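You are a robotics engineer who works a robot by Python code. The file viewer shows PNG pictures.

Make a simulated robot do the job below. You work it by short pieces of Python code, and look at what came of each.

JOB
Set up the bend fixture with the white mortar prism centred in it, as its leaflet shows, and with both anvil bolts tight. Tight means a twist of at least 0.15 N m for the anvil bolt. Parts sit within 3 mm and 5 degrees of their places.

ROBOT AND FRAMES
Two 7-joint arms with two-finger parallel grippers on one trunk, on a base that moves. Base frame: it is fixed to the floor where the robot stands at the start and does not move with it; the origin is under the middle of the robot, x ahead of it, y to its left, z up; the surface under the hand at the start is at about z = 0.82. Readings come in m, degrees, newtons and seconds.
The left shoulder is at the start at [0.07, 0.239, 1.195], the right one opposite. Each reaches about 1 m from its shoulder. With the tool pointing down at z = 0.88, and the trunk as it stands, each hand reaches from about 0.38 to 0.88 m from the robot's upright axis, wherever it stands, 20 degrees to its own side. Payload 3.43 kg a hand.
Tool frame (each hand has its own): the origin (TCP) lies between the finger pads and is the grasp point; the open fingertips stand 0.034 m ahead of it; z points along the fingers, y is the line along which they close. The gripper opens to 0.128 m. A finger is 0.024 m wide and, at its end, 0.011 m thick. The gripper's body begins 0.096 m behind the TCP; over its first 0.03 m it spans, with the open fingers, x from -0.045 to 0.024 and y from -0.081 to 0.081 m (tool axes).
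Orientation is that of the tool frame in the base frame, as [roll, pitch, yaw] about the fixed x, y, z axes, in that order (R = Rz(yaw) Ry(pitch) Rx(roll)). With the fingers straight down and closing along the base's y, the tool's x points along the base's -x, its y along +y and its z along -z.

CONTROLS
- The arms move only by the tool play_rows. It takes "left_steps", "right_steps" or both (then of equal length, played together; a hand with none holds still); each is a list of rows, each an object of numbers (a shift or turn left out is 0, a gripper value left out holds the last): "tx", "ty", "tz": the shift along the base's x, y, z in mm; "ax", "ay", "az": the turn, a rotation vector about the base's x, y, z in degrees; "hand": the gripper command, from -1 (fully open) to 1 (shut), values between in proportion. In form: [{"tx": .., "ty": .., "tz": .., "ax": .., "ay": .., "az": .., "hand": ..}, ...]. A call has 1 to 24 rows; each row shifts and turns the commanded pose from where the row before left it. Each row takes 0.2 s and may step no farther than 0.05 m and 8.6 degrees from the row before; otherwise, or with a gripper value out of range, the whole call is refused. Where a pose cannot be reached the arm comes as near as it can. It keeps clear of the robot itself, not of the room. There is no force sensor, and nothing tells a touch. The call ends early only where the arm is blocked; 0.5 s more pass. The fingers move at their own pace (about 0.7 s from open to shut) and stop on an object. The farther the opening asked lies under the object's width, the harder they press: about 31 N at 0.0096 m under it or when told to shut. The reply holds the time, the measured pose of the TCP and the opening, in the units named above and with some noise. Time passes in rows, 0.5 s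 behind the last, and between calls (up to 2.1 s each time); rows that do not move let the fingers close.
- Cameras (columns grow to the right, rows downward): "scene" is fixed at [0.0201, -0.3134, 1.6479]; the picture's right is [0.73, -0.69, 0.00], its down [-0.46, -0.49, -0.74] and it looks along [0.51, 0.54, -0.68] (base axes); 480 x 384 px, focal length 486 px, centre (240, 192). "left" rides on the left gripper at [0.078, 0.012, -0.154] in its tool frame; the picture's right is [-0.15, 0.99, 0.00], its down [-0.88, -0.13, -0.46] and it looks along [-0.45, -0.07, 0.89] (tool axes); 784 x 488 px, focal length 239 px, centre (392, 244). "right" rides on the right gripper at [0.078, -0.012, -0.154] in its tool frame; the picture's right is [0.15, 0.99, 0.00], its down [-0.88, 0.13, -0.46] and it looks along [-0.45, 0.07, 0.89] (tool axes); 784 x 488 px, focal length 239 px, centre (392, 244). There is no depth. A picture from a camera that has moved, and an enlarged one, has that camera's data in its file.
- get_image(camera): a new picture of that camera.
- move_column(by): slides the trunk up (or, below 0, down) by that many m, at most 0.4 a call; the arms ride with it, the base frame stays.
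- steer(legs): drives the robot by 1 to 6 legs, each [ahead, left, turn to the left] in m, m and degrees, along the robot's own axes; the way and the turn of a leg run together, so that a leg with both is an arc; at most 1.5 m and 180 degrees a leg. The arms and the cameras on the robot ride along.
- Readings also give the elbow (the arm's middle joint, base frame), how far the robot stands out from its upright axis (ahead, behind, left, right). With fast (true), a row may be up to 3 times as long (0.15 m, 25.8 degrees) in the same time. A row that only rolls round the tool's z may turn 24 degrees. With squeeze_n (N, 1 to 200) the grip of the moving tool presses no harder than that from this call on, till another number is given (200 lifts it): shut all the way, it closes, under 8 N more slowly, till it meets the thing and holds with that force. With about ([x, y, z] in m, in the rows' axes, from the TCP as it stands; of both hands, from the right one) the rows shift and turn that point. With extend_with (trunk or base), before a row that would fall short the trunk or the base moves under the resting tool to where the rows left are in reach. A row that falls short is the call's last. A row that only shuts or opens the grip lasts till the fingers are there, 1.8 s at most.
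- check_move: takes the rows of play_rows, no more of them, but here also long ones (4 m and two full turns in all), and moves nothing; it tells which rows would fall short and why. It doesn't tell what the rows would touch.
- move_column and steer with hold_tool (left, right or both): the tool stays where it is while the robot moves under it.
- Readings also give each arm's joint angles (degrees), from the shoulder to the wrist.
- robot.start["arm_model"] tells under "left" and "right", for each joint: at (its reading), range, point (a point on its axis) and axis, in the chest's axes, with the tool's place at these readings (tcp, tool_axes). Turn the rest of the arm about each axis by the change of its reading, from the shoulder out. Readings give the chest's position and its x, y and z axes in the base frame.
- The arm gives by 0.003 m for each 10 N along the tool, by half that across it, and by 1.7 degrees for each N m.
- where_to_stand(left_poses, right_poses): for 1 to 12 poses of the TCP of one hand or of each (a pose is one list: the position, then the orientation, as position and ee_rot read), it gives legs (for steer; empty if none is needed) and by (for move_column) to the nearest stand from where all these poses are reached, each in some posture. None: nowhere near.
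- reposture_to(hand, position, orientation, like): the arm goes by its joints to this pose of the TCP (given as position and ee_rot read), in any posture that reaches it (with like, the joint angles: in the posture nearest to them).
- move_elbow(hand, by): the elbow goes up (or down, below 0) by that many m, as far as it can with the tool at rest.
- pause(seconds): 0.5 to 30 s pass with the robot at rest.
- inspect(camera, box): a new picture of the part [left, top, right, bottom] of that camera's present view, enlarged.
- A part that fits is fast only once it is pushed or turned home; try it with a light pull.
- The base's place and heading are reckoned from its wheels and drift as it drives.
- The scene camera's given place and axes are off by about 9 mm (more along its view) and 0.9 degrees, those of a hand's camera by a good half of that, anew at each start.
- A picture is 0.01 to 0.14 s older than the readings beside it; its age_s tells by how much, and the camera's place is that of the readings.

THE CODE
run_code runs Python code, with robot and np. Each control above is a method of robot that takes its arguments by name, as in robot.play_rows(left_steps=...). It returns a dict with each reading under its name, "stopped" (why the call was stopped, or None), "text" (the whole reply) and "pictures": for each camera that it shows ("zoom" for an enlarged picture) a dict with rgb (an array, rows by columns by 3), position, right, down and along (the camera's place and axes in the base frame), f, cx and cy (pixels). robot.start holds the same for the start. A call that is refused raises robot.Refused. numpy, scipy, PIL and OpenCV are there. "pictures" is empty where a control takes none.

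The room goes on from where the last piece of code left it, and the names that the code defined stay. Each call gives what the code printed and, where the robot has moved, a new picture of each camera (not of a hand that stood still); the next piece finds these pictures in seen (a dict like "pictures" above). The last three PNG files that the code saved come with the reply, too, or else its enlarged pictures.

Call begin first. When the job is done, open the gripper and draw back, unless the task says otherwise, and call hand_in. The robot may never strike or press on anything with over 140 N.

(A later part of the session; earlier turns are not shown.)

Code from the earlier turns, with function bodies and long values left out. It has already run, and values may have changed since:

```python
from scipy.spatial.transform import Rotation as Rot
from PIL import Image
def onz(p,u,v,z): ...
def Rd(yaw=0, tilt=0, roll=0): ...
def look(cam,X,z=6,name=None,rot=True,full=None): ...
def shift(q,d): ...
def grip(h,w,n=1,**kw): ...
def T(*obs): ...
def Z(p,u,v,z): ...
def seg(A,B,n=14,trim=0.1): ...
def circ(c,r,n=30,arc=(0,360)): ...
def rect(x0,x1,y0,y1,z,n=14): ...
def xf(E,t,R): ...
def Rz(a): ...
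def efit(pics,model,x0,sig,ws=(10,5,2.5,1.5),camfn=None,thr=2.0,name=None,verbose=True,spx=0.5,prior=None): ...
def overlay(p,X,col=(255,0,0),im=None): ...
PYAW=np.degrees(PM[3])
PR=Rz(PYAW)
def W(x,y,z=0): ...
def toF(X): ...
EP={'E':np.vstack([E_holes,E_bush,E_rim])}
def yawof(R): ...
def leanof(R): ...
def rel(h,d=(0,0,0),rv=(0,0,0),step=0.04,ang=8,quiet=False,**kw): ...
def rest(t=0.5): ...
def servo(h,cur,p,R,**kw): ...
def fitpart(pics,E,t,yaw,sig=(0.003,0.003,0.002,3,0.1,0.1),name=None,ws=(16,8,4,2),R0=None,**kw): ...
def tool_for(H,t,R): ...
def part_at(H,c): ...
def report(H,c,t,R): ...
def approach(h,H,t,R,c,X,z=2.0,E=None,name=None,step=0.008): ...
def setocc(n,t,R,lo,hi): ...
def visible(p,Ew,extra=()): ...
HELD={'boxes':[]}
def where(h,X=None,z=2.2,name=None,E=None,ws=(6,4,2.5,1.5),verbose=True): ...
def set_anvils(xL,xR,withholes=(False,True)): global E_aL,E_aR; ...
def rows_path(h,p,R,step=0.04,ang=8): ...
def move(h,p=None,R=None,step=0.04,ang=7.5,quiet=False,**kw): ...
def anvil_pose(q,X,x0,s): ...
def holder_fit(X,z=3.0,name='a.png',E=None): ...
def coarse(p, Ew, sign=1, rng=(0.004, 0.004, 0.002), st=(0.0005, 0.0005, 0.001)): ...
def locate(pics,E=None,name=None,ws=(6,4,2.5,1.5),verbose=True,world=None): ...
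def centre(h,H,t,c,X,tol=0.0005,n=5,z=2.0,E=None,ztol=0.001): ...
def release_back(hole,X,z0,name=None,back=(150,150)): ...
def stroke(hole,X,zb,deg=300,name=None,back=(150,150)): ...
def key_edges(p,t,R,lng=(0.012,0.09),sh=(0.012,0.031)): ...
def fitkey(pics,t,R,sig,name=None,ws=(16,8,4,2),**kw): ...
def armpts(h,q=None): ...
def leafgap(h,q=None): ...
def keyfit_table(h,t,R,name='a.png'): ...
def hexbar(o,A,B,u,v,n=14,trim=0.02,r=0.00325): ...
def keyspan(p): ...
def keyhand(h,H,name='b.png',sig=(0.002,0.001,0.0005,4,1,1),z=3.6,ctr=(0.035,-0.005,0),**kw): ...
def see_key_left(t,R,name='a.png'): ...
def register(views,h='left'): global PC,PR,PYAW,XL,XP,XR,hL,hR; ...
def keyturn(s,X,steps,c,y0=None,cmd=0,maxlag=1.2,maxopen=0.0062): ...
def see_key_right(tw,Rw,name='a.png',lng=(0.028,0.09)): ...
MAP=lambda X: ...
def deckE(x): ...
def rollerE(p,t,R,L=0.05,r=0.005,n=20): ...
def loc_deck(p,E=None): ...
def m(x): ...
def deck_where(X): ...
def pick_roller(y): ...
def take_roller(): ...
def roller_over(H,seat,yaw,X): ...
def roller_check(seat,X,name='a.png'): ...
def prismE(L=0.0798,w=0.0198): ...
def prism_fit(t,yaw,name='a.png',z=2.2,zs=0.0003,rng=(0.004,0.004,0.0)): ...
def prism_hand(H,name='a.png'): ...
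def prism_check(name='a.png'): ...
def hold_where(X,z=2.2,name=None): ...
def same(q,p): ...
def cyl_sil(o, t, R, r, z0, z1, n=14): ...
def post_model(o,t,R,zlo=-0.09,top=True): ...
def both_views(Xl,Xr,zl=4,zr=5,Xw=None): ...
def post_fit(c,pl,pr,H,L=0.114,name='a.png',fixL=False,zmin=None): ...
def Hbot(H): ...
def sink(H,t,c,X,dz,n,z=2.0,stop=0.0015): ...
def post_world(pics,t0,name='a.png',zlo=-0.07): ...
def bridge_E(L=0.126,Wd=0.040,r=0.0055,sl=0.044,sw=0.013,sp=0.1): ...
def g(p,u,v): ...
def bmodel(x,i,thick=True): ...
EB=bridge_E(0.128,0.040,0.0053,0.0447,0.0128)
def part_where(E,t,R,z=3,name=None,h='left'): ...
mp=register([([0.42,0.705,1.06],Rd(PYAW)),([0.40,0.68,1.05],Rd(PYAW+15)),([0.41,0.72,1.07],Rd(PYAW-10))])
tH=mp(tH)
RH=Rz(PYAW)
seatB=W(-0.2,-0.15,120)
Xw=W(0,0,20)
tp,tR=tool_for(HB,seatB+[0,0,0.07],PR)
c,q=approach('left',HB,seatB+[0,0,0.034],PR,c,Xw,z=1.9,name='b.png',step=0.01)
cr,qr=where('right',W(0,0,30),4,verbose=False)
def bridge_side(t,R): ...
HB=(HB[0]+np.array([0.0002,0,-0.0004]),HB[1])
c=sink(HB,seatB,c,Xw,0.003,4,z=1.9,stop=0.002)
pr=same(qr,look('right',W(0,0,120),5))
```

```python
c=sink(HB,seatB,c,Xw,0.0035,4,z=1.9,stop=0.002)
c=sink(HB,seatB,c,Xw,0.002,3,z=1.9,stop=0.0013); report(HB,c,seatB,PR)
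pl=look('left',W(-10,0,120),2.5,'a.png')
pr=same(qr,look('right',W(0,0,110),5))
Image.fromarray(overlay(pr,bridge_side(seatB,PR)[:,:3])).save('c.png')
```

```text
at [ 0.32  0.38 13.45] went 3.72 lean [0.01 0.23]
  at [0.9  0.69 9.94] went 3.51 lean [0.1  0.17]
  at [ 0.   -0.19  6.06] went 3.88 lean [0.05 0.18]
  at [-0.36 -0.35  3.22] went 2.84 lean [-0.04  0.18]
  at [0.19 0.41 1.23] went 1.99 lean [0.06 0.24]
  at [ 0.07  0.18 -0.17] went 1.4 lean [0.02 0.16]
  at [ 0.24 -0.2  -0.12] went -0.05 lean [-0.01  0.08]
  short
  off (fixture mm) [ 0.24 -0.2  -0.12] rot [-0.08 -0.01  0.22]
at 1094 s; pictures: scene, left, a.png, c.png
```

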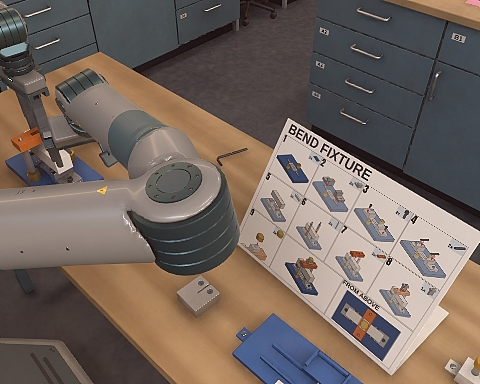

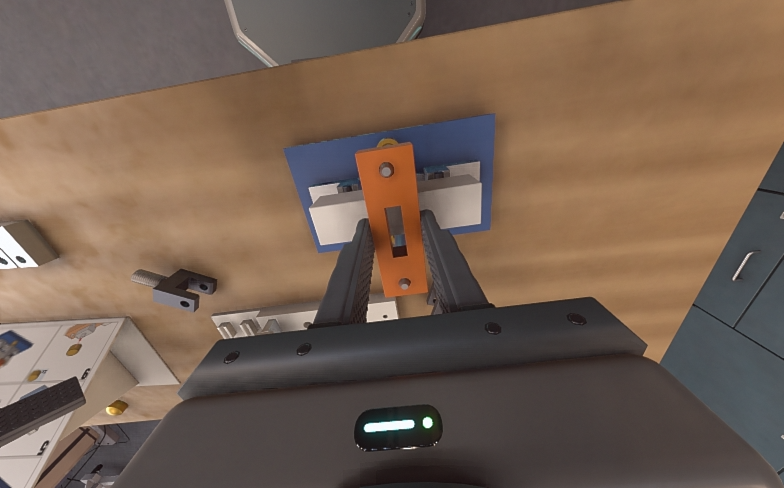

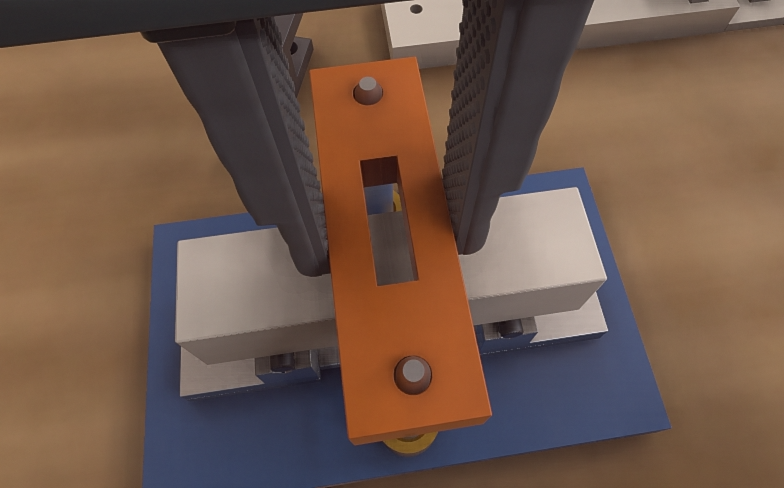

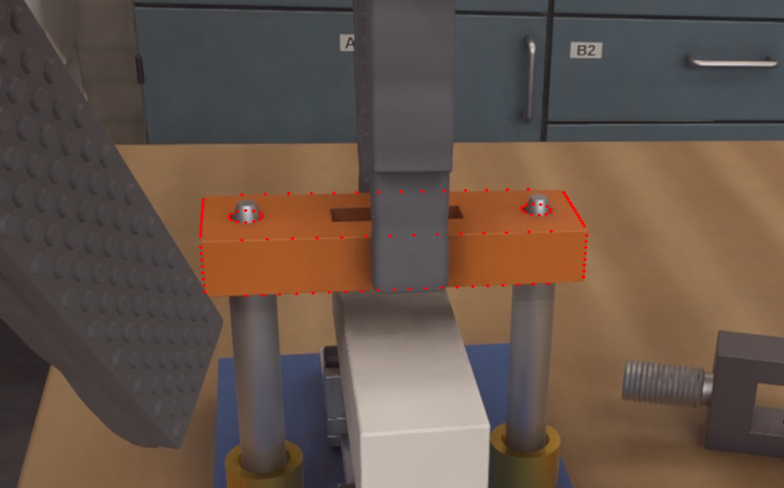

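```python
rel('left',[0,0,0.0015],quiet=True); rest()
print(grip('left',0.046,2)); print(grip('left',0.060,2))
rel('left',[0,0,0.024],step=0.008,quiet=True); rel('left',[0,0,0.04],step=0.02); rest()
HELD['boxes']=[]
setocc('bridge',seatB,PR,(-0.065,-0.021,-0.021),(0.065,0.021,0.0))
c,q=where('left',Xw,1.9); pl=same(q,look('left',W(0,0,120),3))
tBs,RBs=fitpart([pl],EB,seatB,PYAW,sig=(0.001,0.001,0.001,1,0.5,0.5),name='a.png',ws=(6,3,1.5)); print(toF(tBs),PYAW)
N0=tH+RH.apply([0,-0.185,0]); print(N0)
move('left',[0.45,0.62,1.07],Rd(PYAW),quiet=True)
move('left',[N0[0],N0[1],0.97],Rd(PYAW)); rest()
c,q=hold_where(tH+RH.apply([0,-0.13,0]),2.0,name='b.png')
pn1=same(q,look('left',N0+[0,0,0.03],6,'c.png'))
```

```text
0.0455
0.0598
left [0.3172 0.7051 1.0424] [-179.4, 0.3, -175.5] open 0.0598 J [100.2, 40.7, -88.3, 132.0, -79.3, 90.5, -84.8] t 1098.4
  efit n 162 good 139 of 162
  cam shift [1.43 0.53 0.79] [ 0.01 -0.02 -0.  ] sd [0.37 0.41 0.23]
  efit n 191 good 159 of 192
  part [0.3164 0.7047 0.959 ] ypr [ 4.54 -0.    0.09] sd [0.06 0.03 0.26] [0.06 0.38 0.19]
[  0.1362  -0.3599 119.4148] 4.454824352653186
[0.5328 0.491  0.8431]
left [0.5338 0.4948 0.9689] [179.9, -0.2, -175.5] open 0.0598 J [91.4, 5.2, -91.7, 74.5, -88.3, 88.8, -106.9] t 1102.8
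  efit n 194 good 166 of 196
  cam shift [ 0.   -0.86 -0.36] [-0.03  0.02 -0.  ] sd [0.32 0.35 0.24]
at 1103 s; pictures: scene, left, a.png, b.png, c.png
```

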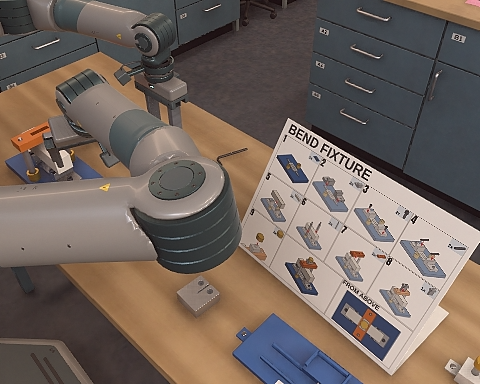

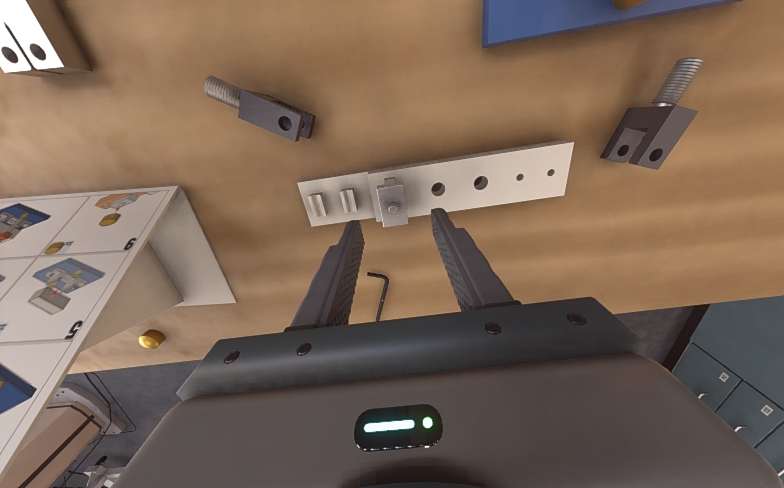

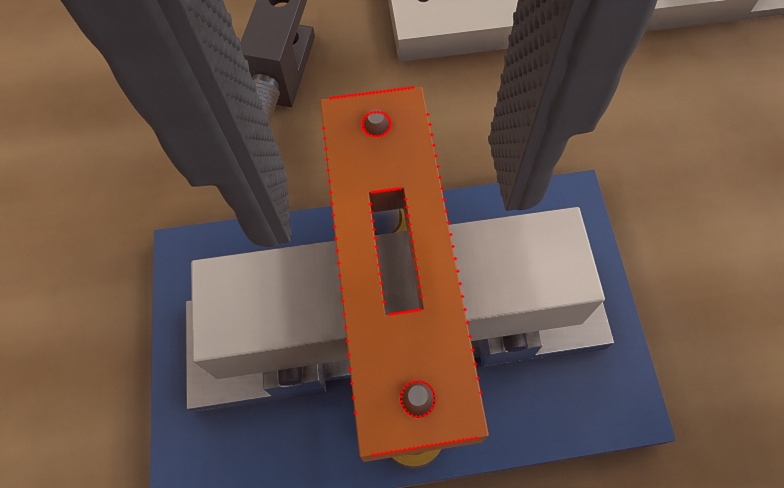

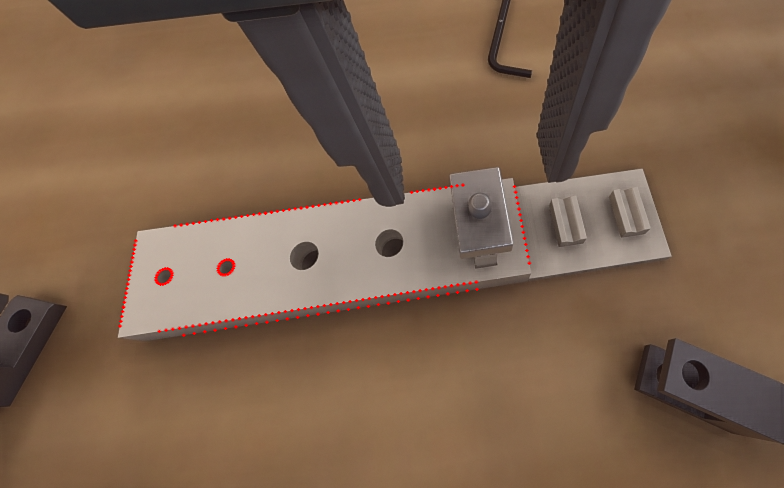

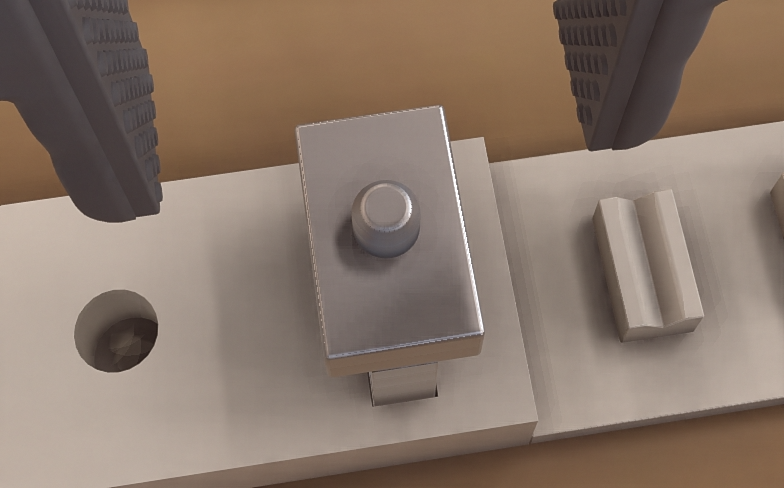

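```python
Xh=tH+RH.apply([0,-0.13,0])
move('left',[N0[0]+0.01,N0[1]+0.05,0.98],Rd(PYAW-70,20)); rest()
c,q=hold_where(Xh,2.0); pn2=same(q,look('left',N0+[0,0,0.025],6,'a.png'))
move('left',[N0[0],N0[1]+0.02,0.98],Rd(PYAW-30,0)); rest()
c,q=hold_where(Xh,2.0); pn3=same(q,look('left',N0+[0,0,0.025],6,'b.png'))
pnr=look('right',N0+[0,0,0.025],6,'c.png')
```

```text
>> ['left hand out of reach, approached as far as the arm can: row 10 (row 10: joint 7 at its end (1 is at the shoulder); short by 0.002 m and 4.0 degrees)']
left [0.5442 0.5382 0.9794] [179.9, 19.2, 117.8] open 0.0598 J [90.3, 21.0, -90.9, 91.7, -92.8, 70.0, -171.7] t 1105.9
  efit n 132 good 118 of 204
  cam shift [ 0.64 -0.51 -0.92] [-0.01 -0.01 -0.01] sd [0.3  0.3  0.29]
left [0.5328 0.5112 0.9809] [-179.9, 0.1, 154.3] open 0.0598 J [93.9, 7.5, -94.6, 77.0, -85.5, 86.6, -137.1] t 1108.2
  efit n 203 good 173 of 204
  cam shift [-0.28  0.94 -0.09] [0.02 0.03 0.04] sd [0.33 0.38 0.2 ]
at 1109 s; pictures: scene, left, a.png, b.png, c.png
```

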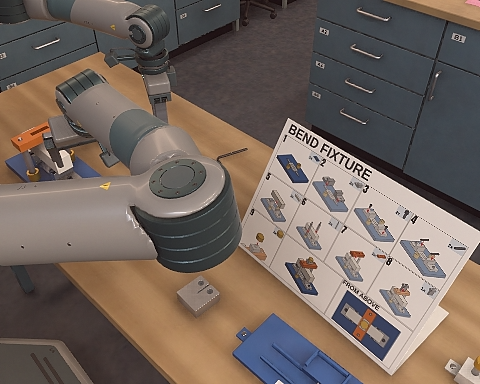

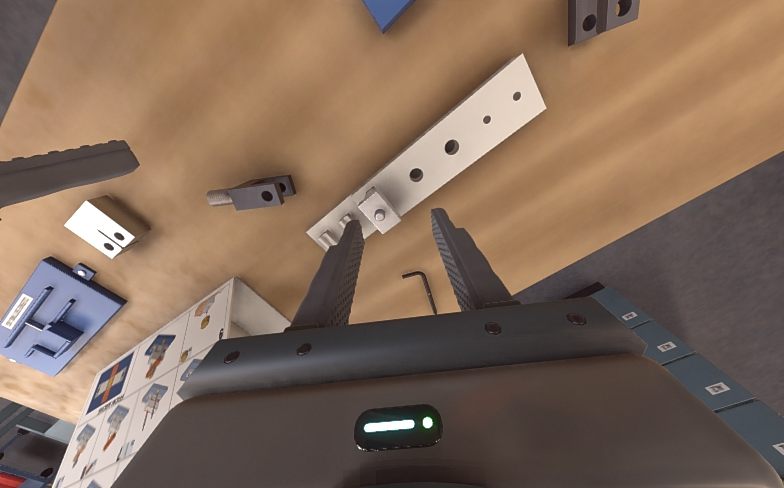

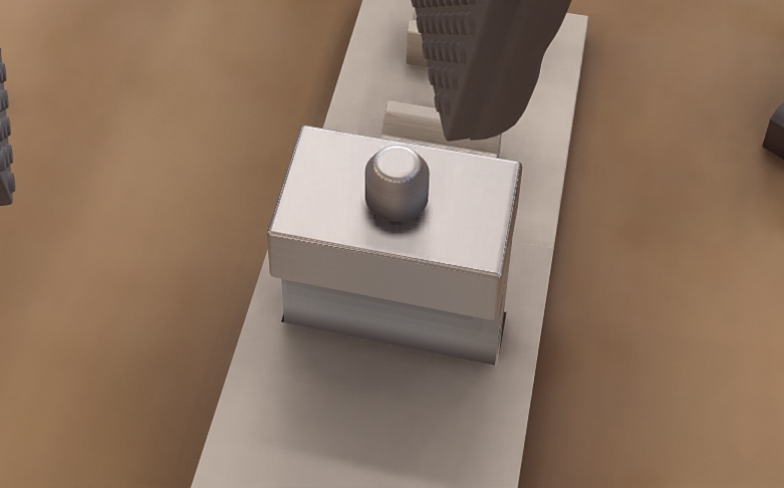

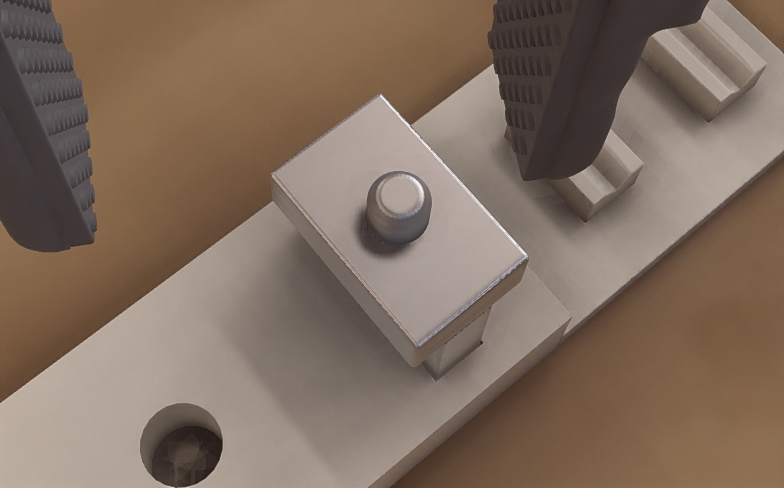

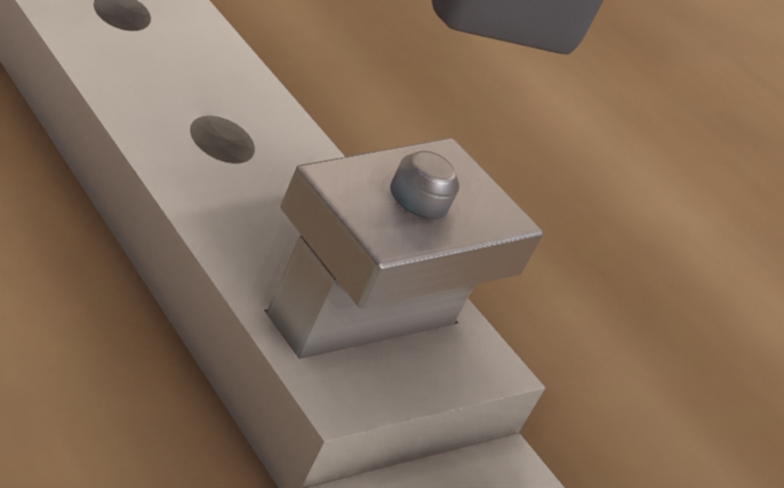

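```python
def toH(X): return np.round(RH.inv().apply(np.array(X)-tH)*1000,2)
def TT(*o):
    r=T(*o); return r[0] if isinstance(r,tuple) else r
# head top corners: A far-left(+x,+y), B far-right(+x,-y), C near-right(-x,-y), D near-left(-x,+y)
cs={'A':[(pn1,297,126),(pn2,269,232),(pn3,272,175)],'B':[(pn1,442,105),(pn2,303,125),(pn3,381,95)],'C':[(pn1,484,333),(pn2,521,162),(pn3,528,259)],'D':[(pn1,326,358),(pn2,500,275),(pn3,417,347)],
    'Dlow':[(pn1,331,377),(pn2,496,320),(pn3,416,367)],'pin':[(pn1,385,205),(pn2,397,161),(pn3,401,191)],'bladeD':[(pn1,373,406),(pn2,495,364),(pn3,437,380)]}
for k,o in cs.items(): print(k,toH(TT(*o)))
print('bladeC',toH(TT((pn1,438,397),(pn3,483,343))), toH(Z(pn2,282,322,tH[2])))
```

```text
A [  21.19 -171.37   40.25]
B [  21.32 -198.36   40.11]
C [ -21.59 -198.37   40.1 ]
D [ -21.6  -171.32   40.52]
Dlow [ -21.73 -171.64   26.13]
pin [   0.12 -184.97   50.78]
bladeD [ -22.27 -178.66    0.27]
bladeC [ -22.3  -191.5    -1.28] [  22.28 -178.63    0.  ]
at 1109 s; pictures: none, as the robot has not moved
```

```python
EN=np.vstack([rect(-0.0217,0.0217,-0.0137,0.0137,0,20),circ((0,0,0.0105),0.0040,16)])
tN=tH+RH.apply([-0.0001,-0.18486,0.0403])
def nmodel(x): return xf(np.vstack([rect(-x[4]/2,x[4]/2,-x[5]/2,x[5]/2,0,20),circ((0,0,x[6]),x[7],16)]),x[:3],Rz(x[3]))
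x,sd=efit([pn1,pn2,pn3],nmodel,np.r_[tN,PYAW,0.0434,0.0274,0.0105,0.004],[.001,.001,.001,1,.001,.001,.001,.0005],ws=(6,3,1.5),name='b.png'); print(np.round(x,5),toH(x[:3]))
tN=x[:3].copy(); RN=Rz(x[3]); EN=np.vstack([rect(-x[4]/2,x[4]/2,-x[5]/2,x[5]/2,0,20),circ((0,0,x[6]),x[7],16)])
grip('left',0.046,2)
tgt=tN+[0,0,0.022]; Rg=Rd(x[3])
move('left',tgt+[0,0,0.045],Rg); rest()
c,q=hold_where(Xh,2.0); servo('left',c,tgt+[0,0,0.016],Rg,step=0.01,quiet=True); rest()
c,q=hold_where(Xh,2.0); print(RN.inv().apply(c[0]-tgt)*1000,yawof(c[1]),leanof(c[1]))
servo('left',c,tgt,Rg,step=0.006,quiet=True); rest()
c,q=hold_where(Xh,2.0); print(RN.inv().apply(c[0]-tgt)*1000,yawof(c[1]),leanof(c[1]))
pz=look('left',tN,4,'a.png')
```

```text
efit n 287 good 176 of 288
[0.5326 0.491  0.883  4.996  0.0429 0.0273 0.0106 0.0043] [  -0.19 -184.93   39.85]
left [0.533  0.4905 0.9493] [179.9, -0.1, -174.7] open 0.0458 J [91.8, 4.7, -96.2, 74.4, -86.8, 84.5, -105.9] t 1111.1
  efit n 193 good 165 of 196
  cam shift [-1.72 -0.07  1.01] [0.01 0.05 0.03] sd [0.3  0.33 0.24]
  efit n 193 good 164 of 193
  cam shift [-0.8   0.27  0.27] [0.01 0.02 0.01] sd [0.26 0.3  0.22]
[-0.4646 -0.3225 15.9748] 4.7771857033258955 [ 0.16 -0.15]
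  efit n 191 good 160 of 193
  cam shift [-0.51  0.92  0.89] [ 0.05  0.02 -0.06] sd [0.25 0.28 0.22]
[ 0.2    -0.1904  0.1841] 5.18008126987041 [ 0.09 -0.04]
at 1115 s; pictures: scene, left, b.png, a.png
```

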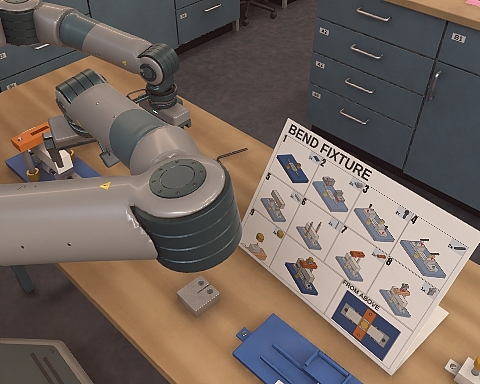

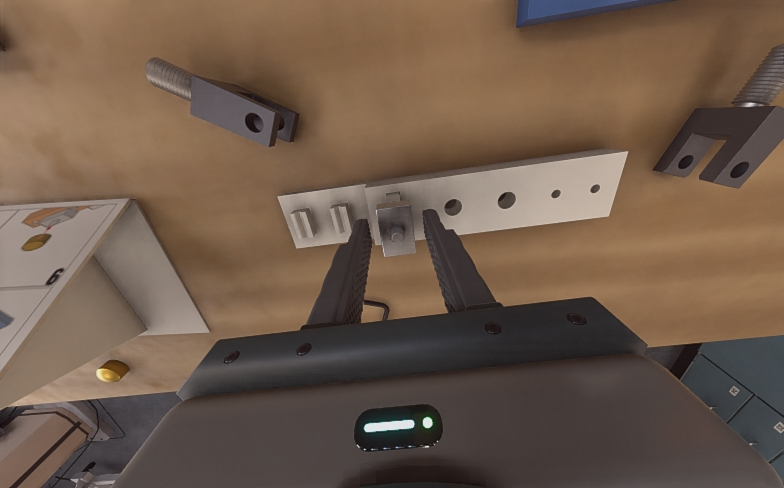

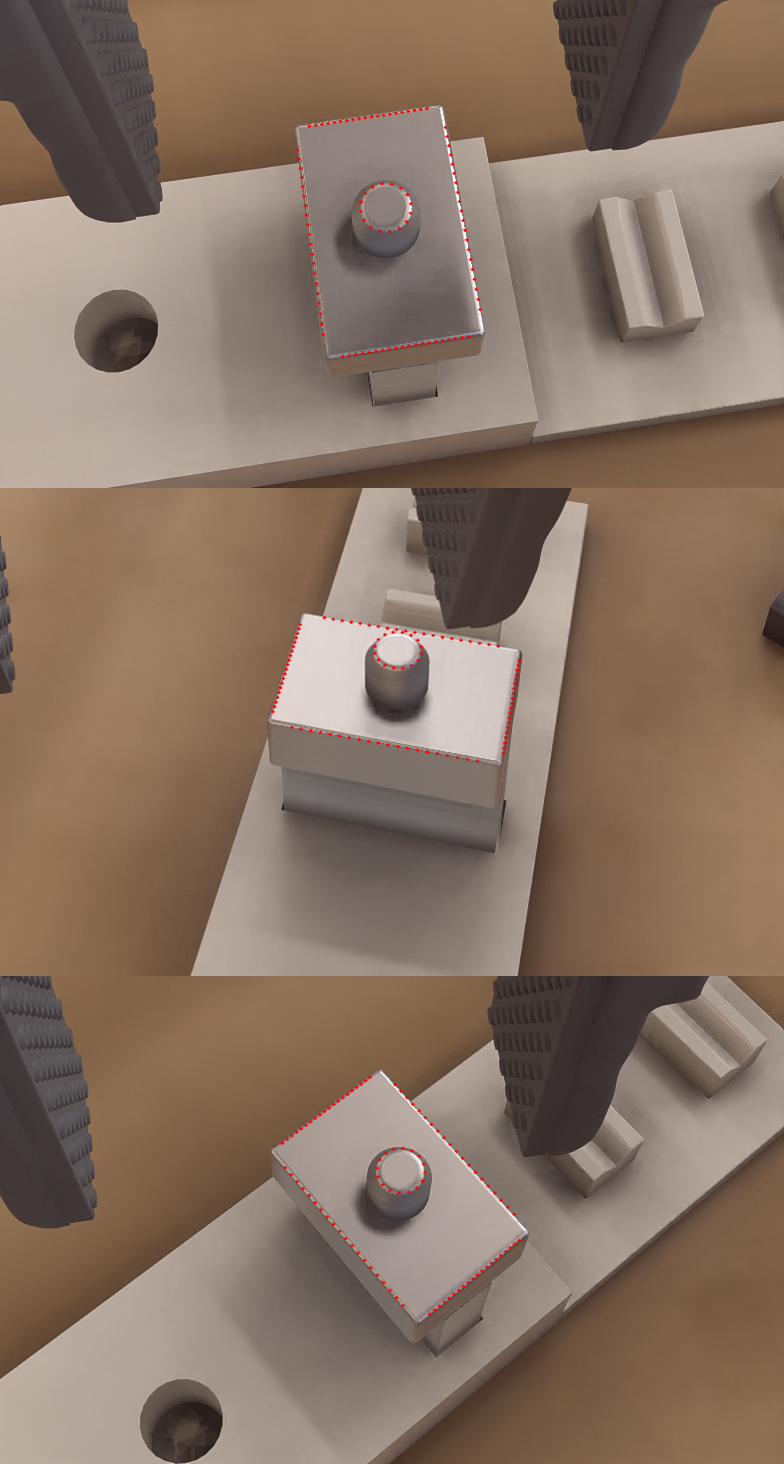

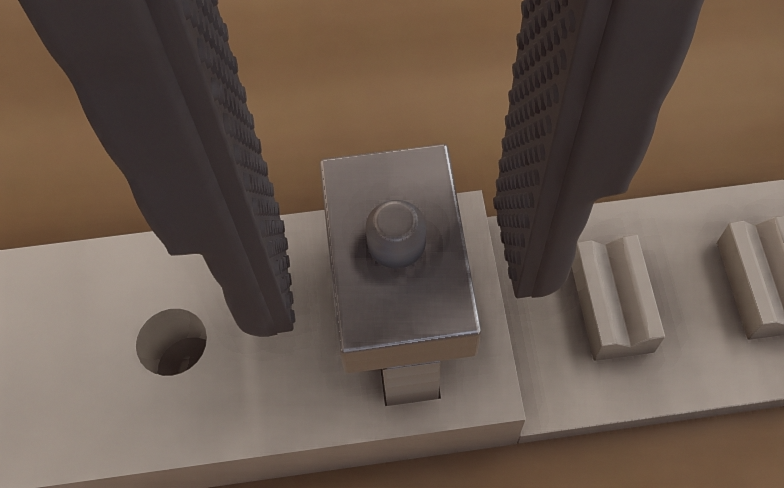

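```python
print(grip('left',0.034,2)); print(grip('left',0.0,3,squeeze_n=10)); print(grip('left',0.0,2,squeeze_n=200))
c,q=hold_where(Xh,2.0); c_g=c; print(np.round(c[1].inv().apply(tN-c[0])*1000,2))
rel('left',[0,0,0.012],step=0.003,quiet=True); rest(); c,q=hold_where(Xh,2.0); print((c[0]-c_g[0])*1000)
pz=look('left',tN,4,'b.png')
rel('left',[0,0,0.015],step=0.003,quiet=True); rel('left',[0,0,0.03],step=0.01); rest(); c,q=hold_where(Xh,2.0); print((c[0]-c_g[0])*1000)
pz=look('left',tN+[0,0,0.03],4,'a.png')
pnr=look('right',tN+[0,0,0.02],6,'c.png')
```

```text
0.0338
0.0278
0.0277
  efit n 186 good 156 of 186
  cam shift [-0.55  0.9   0.94] [ 0.05  0.02 -0.06] sd [0.25 0.29 0.23]
[-0.06  0.05 22.12]
  efit n 188 good 156 of 188
  cam shift [ 0.23 -0.29 -0.03] [-0.01 -0.01  0.01] sd [0.26 0.31 0.23]
[-0.2858  0.0915 12.546 ]
left [0.5327 0.4918 0.9622] [179.8, -0.2, -174.9] open 0.0277 J [92.7, 4.9, -95.4, 74.6, -86.2, 85.7, -106.1] t 1121.6
  efit n 194 good 169 of 195
  cam shift [-0.85 -0.13  1.06] [0.01 0.03 0.06] sd [0.31 0.35 0.25]
[-0.5046  0.9087 57.9592]
at 1122 s; pictures: scene, left, b.png, a.png, c.png
```

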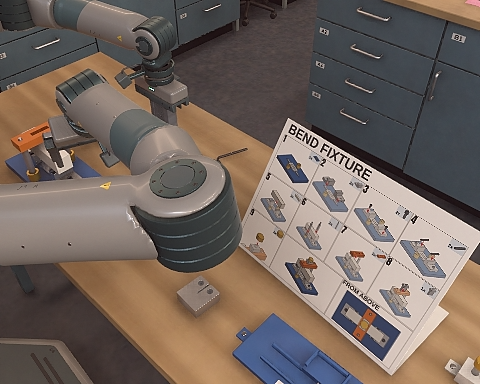

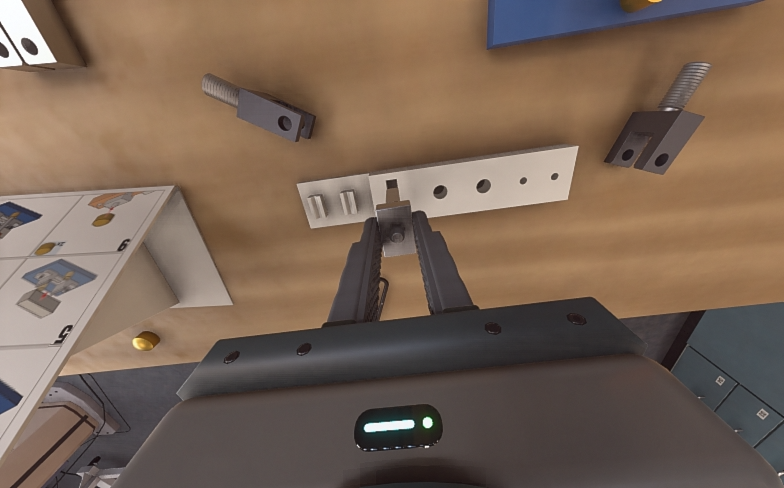

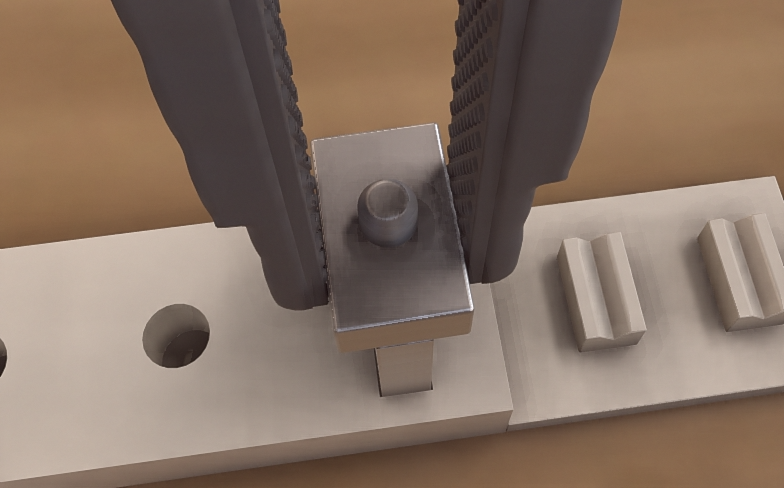

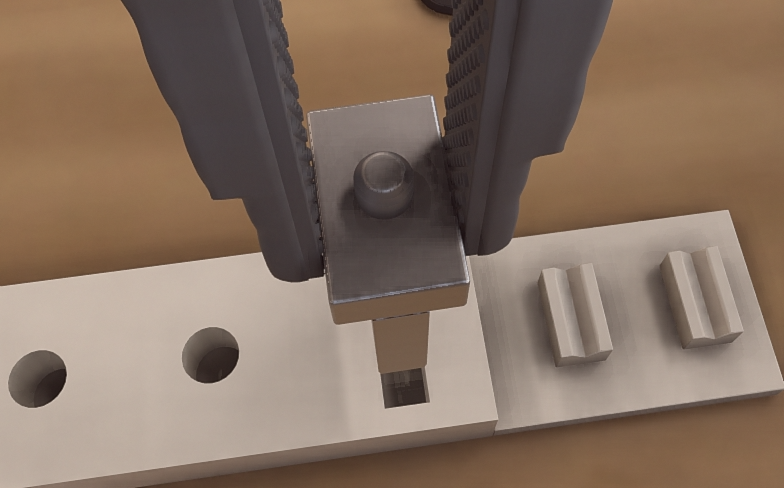

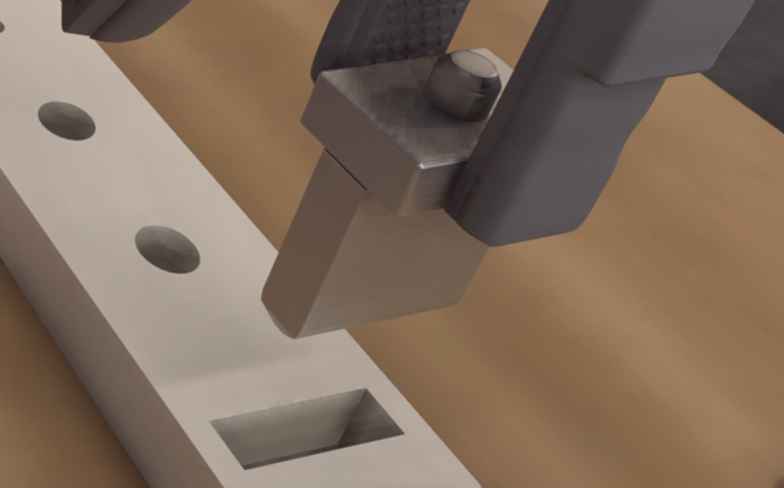

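```python
HN=(np.array([-0.00006,0.00005,0.0221]),Rd(0).inv())
HELD['boxes']=[(HN[0],HN[1],(-0.023,-0.015,-0.015),(0.023,0.015,0.011)),(HN[0],HN[1],(-0.023,-0.007,-0.062),(0.023,0.007,0.0))]
move('left',[0.52,0.62,1.08],Rd(PYAW),quiet=True)
move('left',[0.42,0.70,1.08],Rd(PYAW),quiet=True)
tS=W(-0.1,-0.25,120)
tp,tR=tool_for(HN,tS+[0,0,0.09],PR); move('left',tp,tR); rest()
EFX=lambda: np.vstack([EP['E'],xf(EB,np.array([-0.0001,-0.00025,0.120]),Rz(0))])
c,q=where('left',Xw,1.9,name='b.png'); report(HN,c,tS,PR)
c,q=approach('left',HN,tS+[0,0,0.070],PR,c,Xw,z=1.9,step=0.01); report(HN,c,tS,PR)
pl=same(q,look('left',W(-10,0,140),3,'a.png'))
cr,qr=where('right',W(0,0,30),4,verbose=False); pr=same(qr,look('right',W(0,0,145),6,'c.png'))
```

```text
left [0.3186 0.7061 1.0724] [-180.0, 0.1, -175.7] open 0.0277 J [102.5, 40.4, -86.1, 130.5, -75.2, 92.8, -85.8] t 1127.0
  efit n 174 good 157 of 174
  cam shift [ 0.66 -0.05  1.66] [-0.01  0.01  0.03] sd [0.4  0.44 0.25]
  off (fixture mm) [ 2.06  1.38 90.93] rot [-0.01  0.06 -0.29]
  efit n 173 good 142 of 173
  cam shift [-0.25 -0.21  0.6 ] [-0.01  0.05 -0.03] sd [0.37 0.42 0.24]
  asked [ -2.08  -1.39 -20.93] got [ -2.05  -1.19 -21.7 ]
  off (fixture mm) [ 0.02  0.17 69.23] rot [-0.07  0.02  0.21]
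at 1129 s; pictures: scene, left, b.png, a.png, c.png
```

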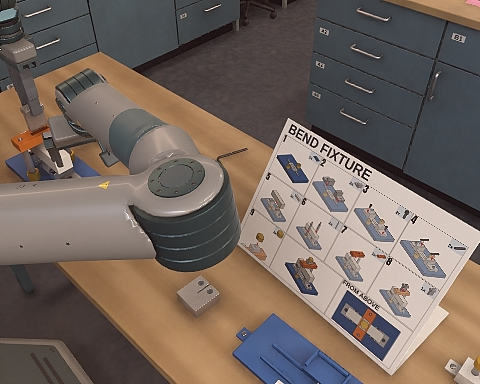

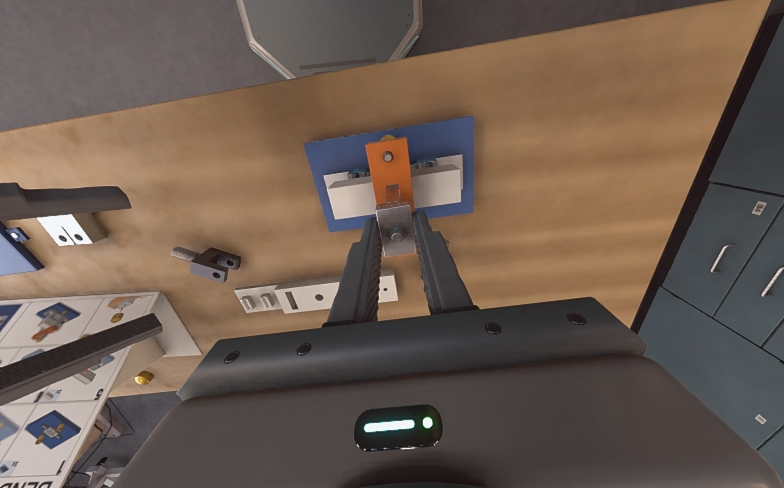

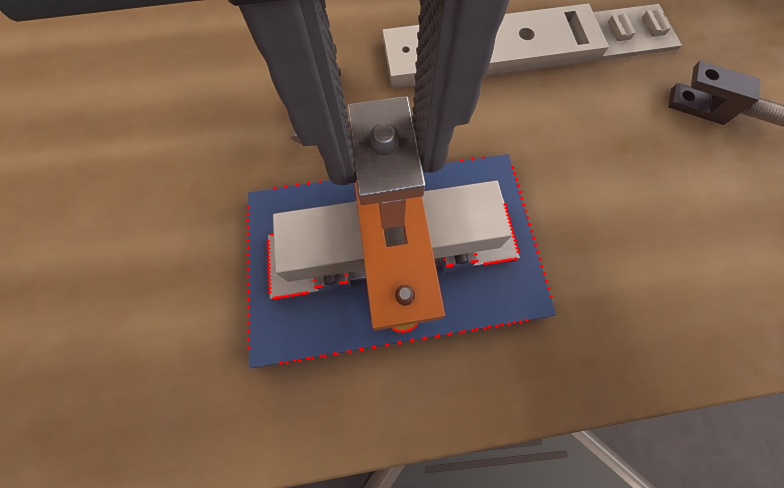

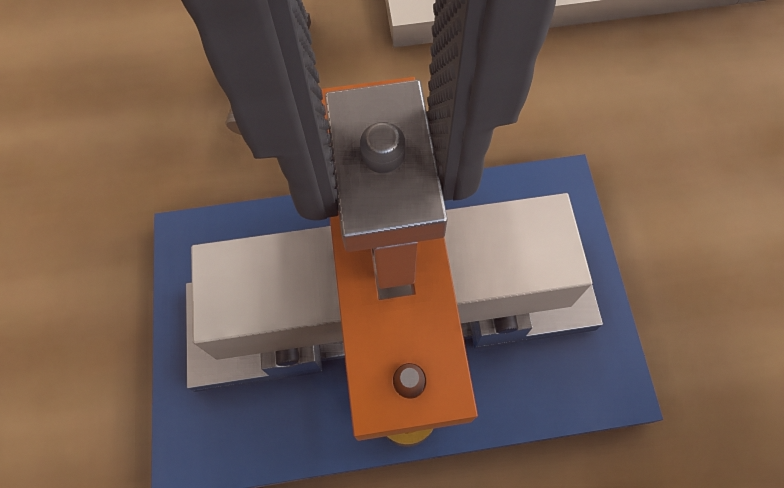

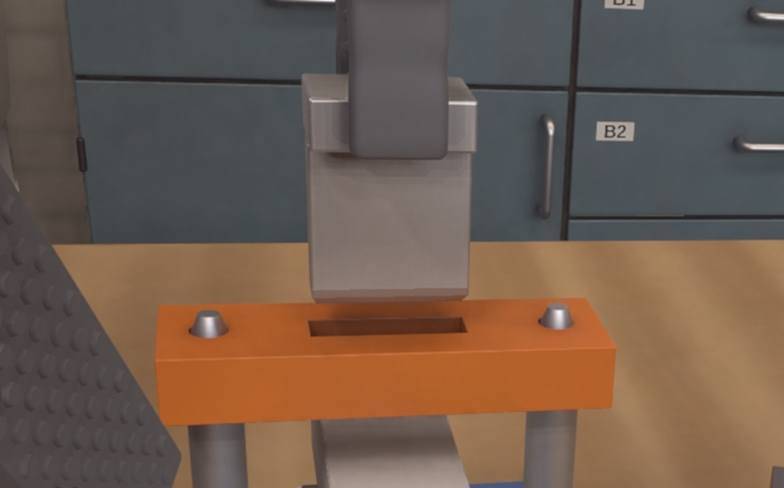

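```python
def slot_view():
    pr=same(qr,look('right',W(0,0,135),6))
    E=np.vstack([bridge_side(tS,PR),xf(rect(-0.02235,0.02235,-0.0064,0.0064,0,10),tS,PR)])
    x=locate([pr],world=visible(pr,E) if False else E,verbose=False); return shift(pr,x)
def blade_fit(pr,c,zlo=-0.055,name='c.png'):
    t0,R0=part_at(HN,c)
    def model(x):
        E=np.vstack([seg((-x[3]/2,0.006*x[4],-0.017),(-x[3]/2,0.006*x[4],zlo),24,0.02),seg((x[3]/2,-0.006,-0.017),(x[3]/2,-0.006,zlo),24,0.02),
                     seg((-0.0217,-0.014,-0.014),(-0.014,-0.014,-0.014),6),seg((0.0217,-0.014,-0.014),(0.015,-0.014,-0.014),6)])
        return xf(E,t0+PR.apply([x[0],0,x[1]]),Rot.from_rotvec(PR.apply([0,x[2],0]),degrees=True)*R0)
    x,sd=efit([pr],model,[0,0,0,0.044,1],[0.001,0.001,1,0.0005,1e-6],ws=(6,3,1.5),name=name)
    Rn=Rot.from_rotvec(PR.apply([0,x[2],0]),degrees=True)*R0; tn=t0+PR.apply([x[0],0,x[1]])
    print('  dx,dz',np.round(x[:2]*1000,2),'tilt',round(x[2],2),'len',round(x[3]*1000,2),' blade end',np.round(PR.inv().apply(tn+Rn.apply([0,0,-0.058])-tS)*1000,2),'lean',np.round(np.degrees(PR.inv().apply(Rn.apply([0,0,1]))[:2]),2))
    return (c[1].inv().apply(tn-c[0]),c[1].inv()*Rn)
print(toF(qr['position']))
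pr=slot_view(); HN2=blade_fit(pr,c)
Image.fromarray(overlay(pr,np.vstack([bridge_side(tS,PR),xf(rect(-0.02235,0.02235,-0.0064,0.0064,0,10),tS,PR)])[:,:3])).save('b.png')
print(toF(Z(pr,390,302,0.97)), [toF(np.array(onz(pr,(784-390,488-302),0.9686)))] if False else '')
```

```text
[ -40.6509 -390.7811  281.6754]
  efit n 57 good 48 of 60
  dx,dz [0.26 0.51] tilt -0.1 len 43.92  blade end [ 0.36  0.11 11.74] lean [-0.08  0.07]
[ -2.7984 -31.1735 130.4172]
at 1129 s; pictures: c.png, b.png
```

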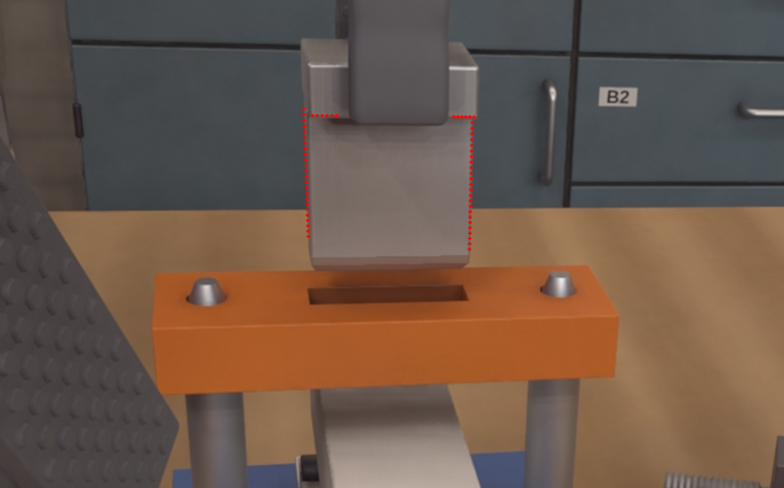

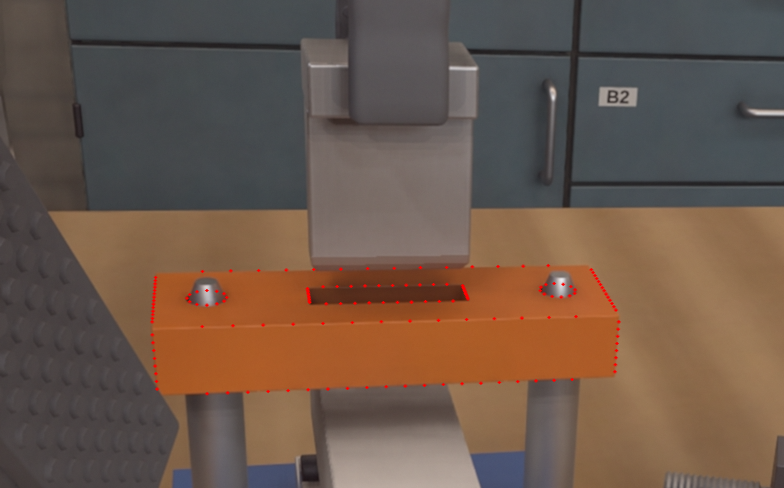

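```python
HN=HN2
c=centre('left',HN,tS+[0,0,0.0625],c,Xw,tol=0.0005,z=1.9,ztol=0.0015); report(HN,c,tS,PR)
c=sink(HN,tS,c,Xw,0.003,4,z=1.9,stop=0.002); report(HN,c,tS,PR)
pl=look('left',W(-10,0,135),3,'a.png')
pr=slot_view(); _=blade_fit(pr,c,zlo=-0.04)
```

```text
now [ 0.13 -0.48  0.71]
  off (fixture mm) [ 0.13 -0.48 63.21] rot [ 0.04 -0.07  0.2 ]
  at [ 0.28 -0.35 59.56] went 3.65 lean [0.07 0.02]
  at [-0.27  0.12 57.03] went 2.53 lean [-0.03 -0.07]
  at [ 0.04 -0.41 54.17] went 2.85 lean [-0.   -0.04]
  at [-0.21  0.47 50.79] went 3.38 lean [-0.04  0.02]
  off (fixture mm) [-0.21  0.47 50.79] rot [-0.02 -0.04  0.23]
  efit n 60 good 50 of 60
  dx,dz [-0.17  0.13] tilt -0.24 len 44.15  blade end [-0.1   0.45 -7.08] lean [-0.28  0.02]
at 1135 s; pictures: scene, left, a.png, c.png
```

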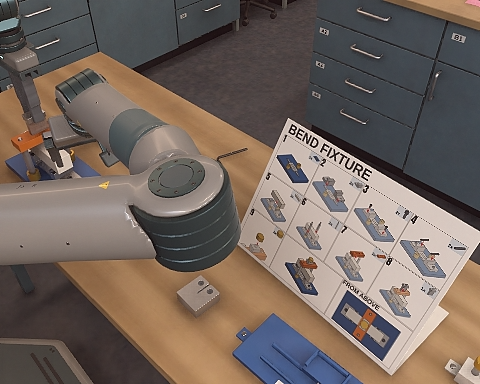

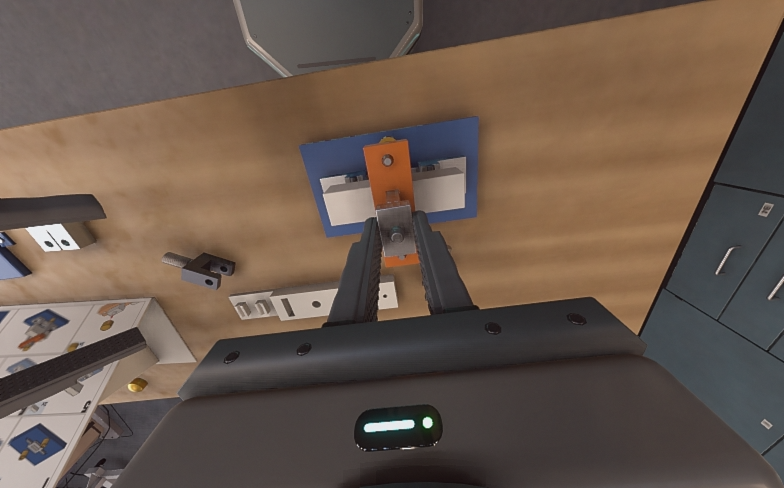

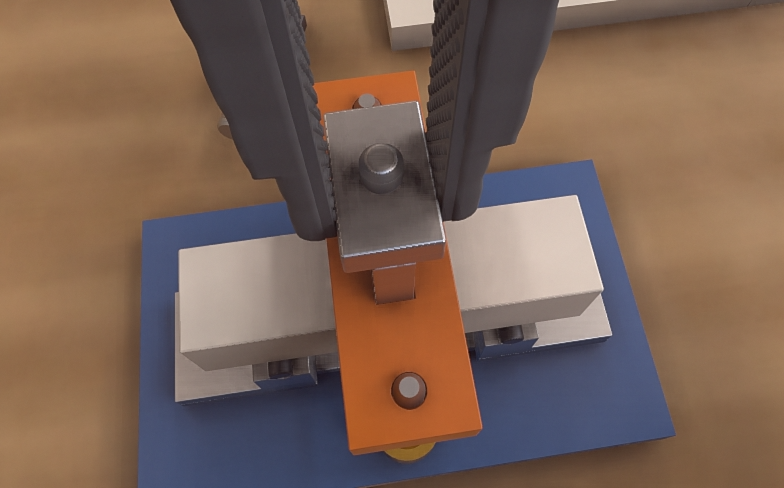

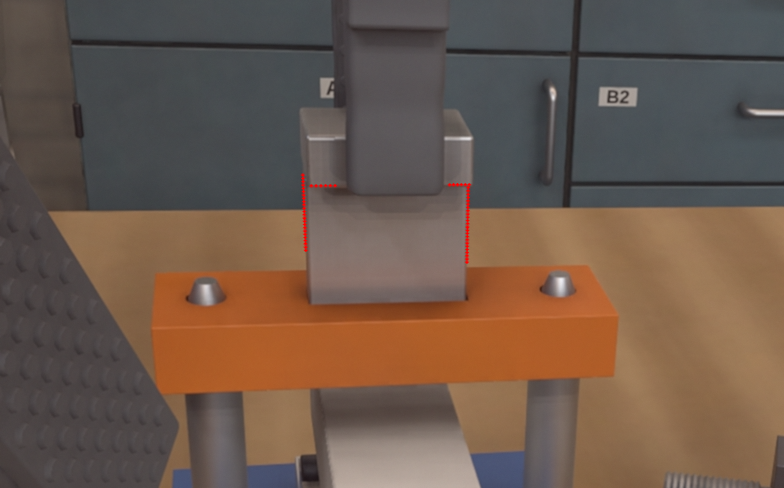

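```python
c=sink(HN,tS,c,Xw,0.004,6,z=1.9,stop=0.002)
pr=look('right',W(0,0,105),6,'c.png')
```

```text
at [-0.31 -0.31 47.  ] went 3.79 lean [-0.05 -0.02]
  at [ 0.14 -0.53 43.06] went 3.94 lean [-0.06 -0.08]
  at [ 0.07 -0.25 38.3 ] went 4.75 lean [-0.06  0.  ]
  at [ 0.59  0.33 35.42] went 2.88 lean [0.09 0.06]
  at [-0.13  0.04 31.27] went 4.15 lean [-0.    0.07]
  at [ 0.28 -0.45 27.54] went 3.74 lean [-0.05 -0.03]
at 1143 s; pictures: scene, left, c.png
```

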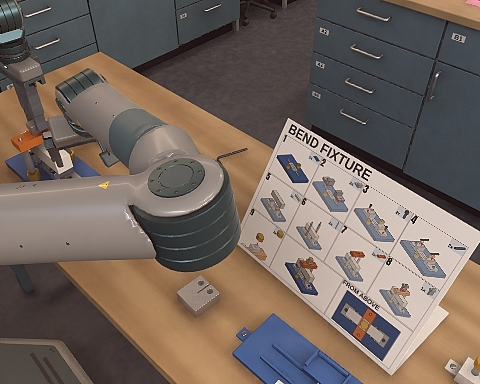

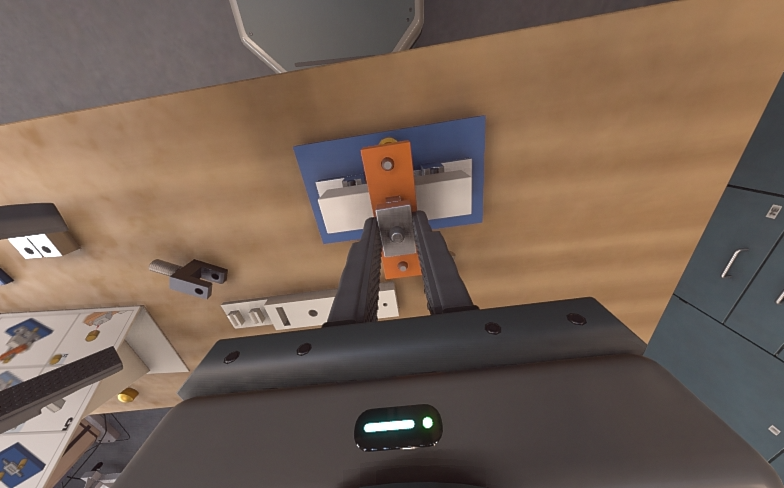

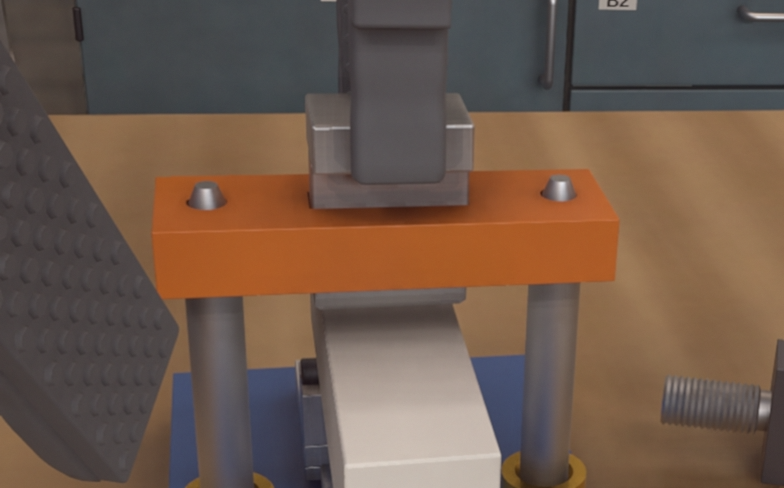

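```python
c=sink(HN,tS,c,Xw,0.0025,2,z=1.9,stop=0.0018)
c=sink(HN,tS,c,Xw,0.0012,3,z=1.9,stop=0.0009)
pr=look('right',W(0,0,105),6,'c.png')
```

```text
at [-0.48 -0.02 24.79] went 2.75 lean [-0.07  0.  ]
  at [-0.05  0.31 22.73] went 2.06 lean [ 0.04 -0.01]
  at [-0.2   0.18 22.71] went 0.02 lean [-0.04 -0.09]
  short
at 1146 s; pictures: scene, left, c.png
```

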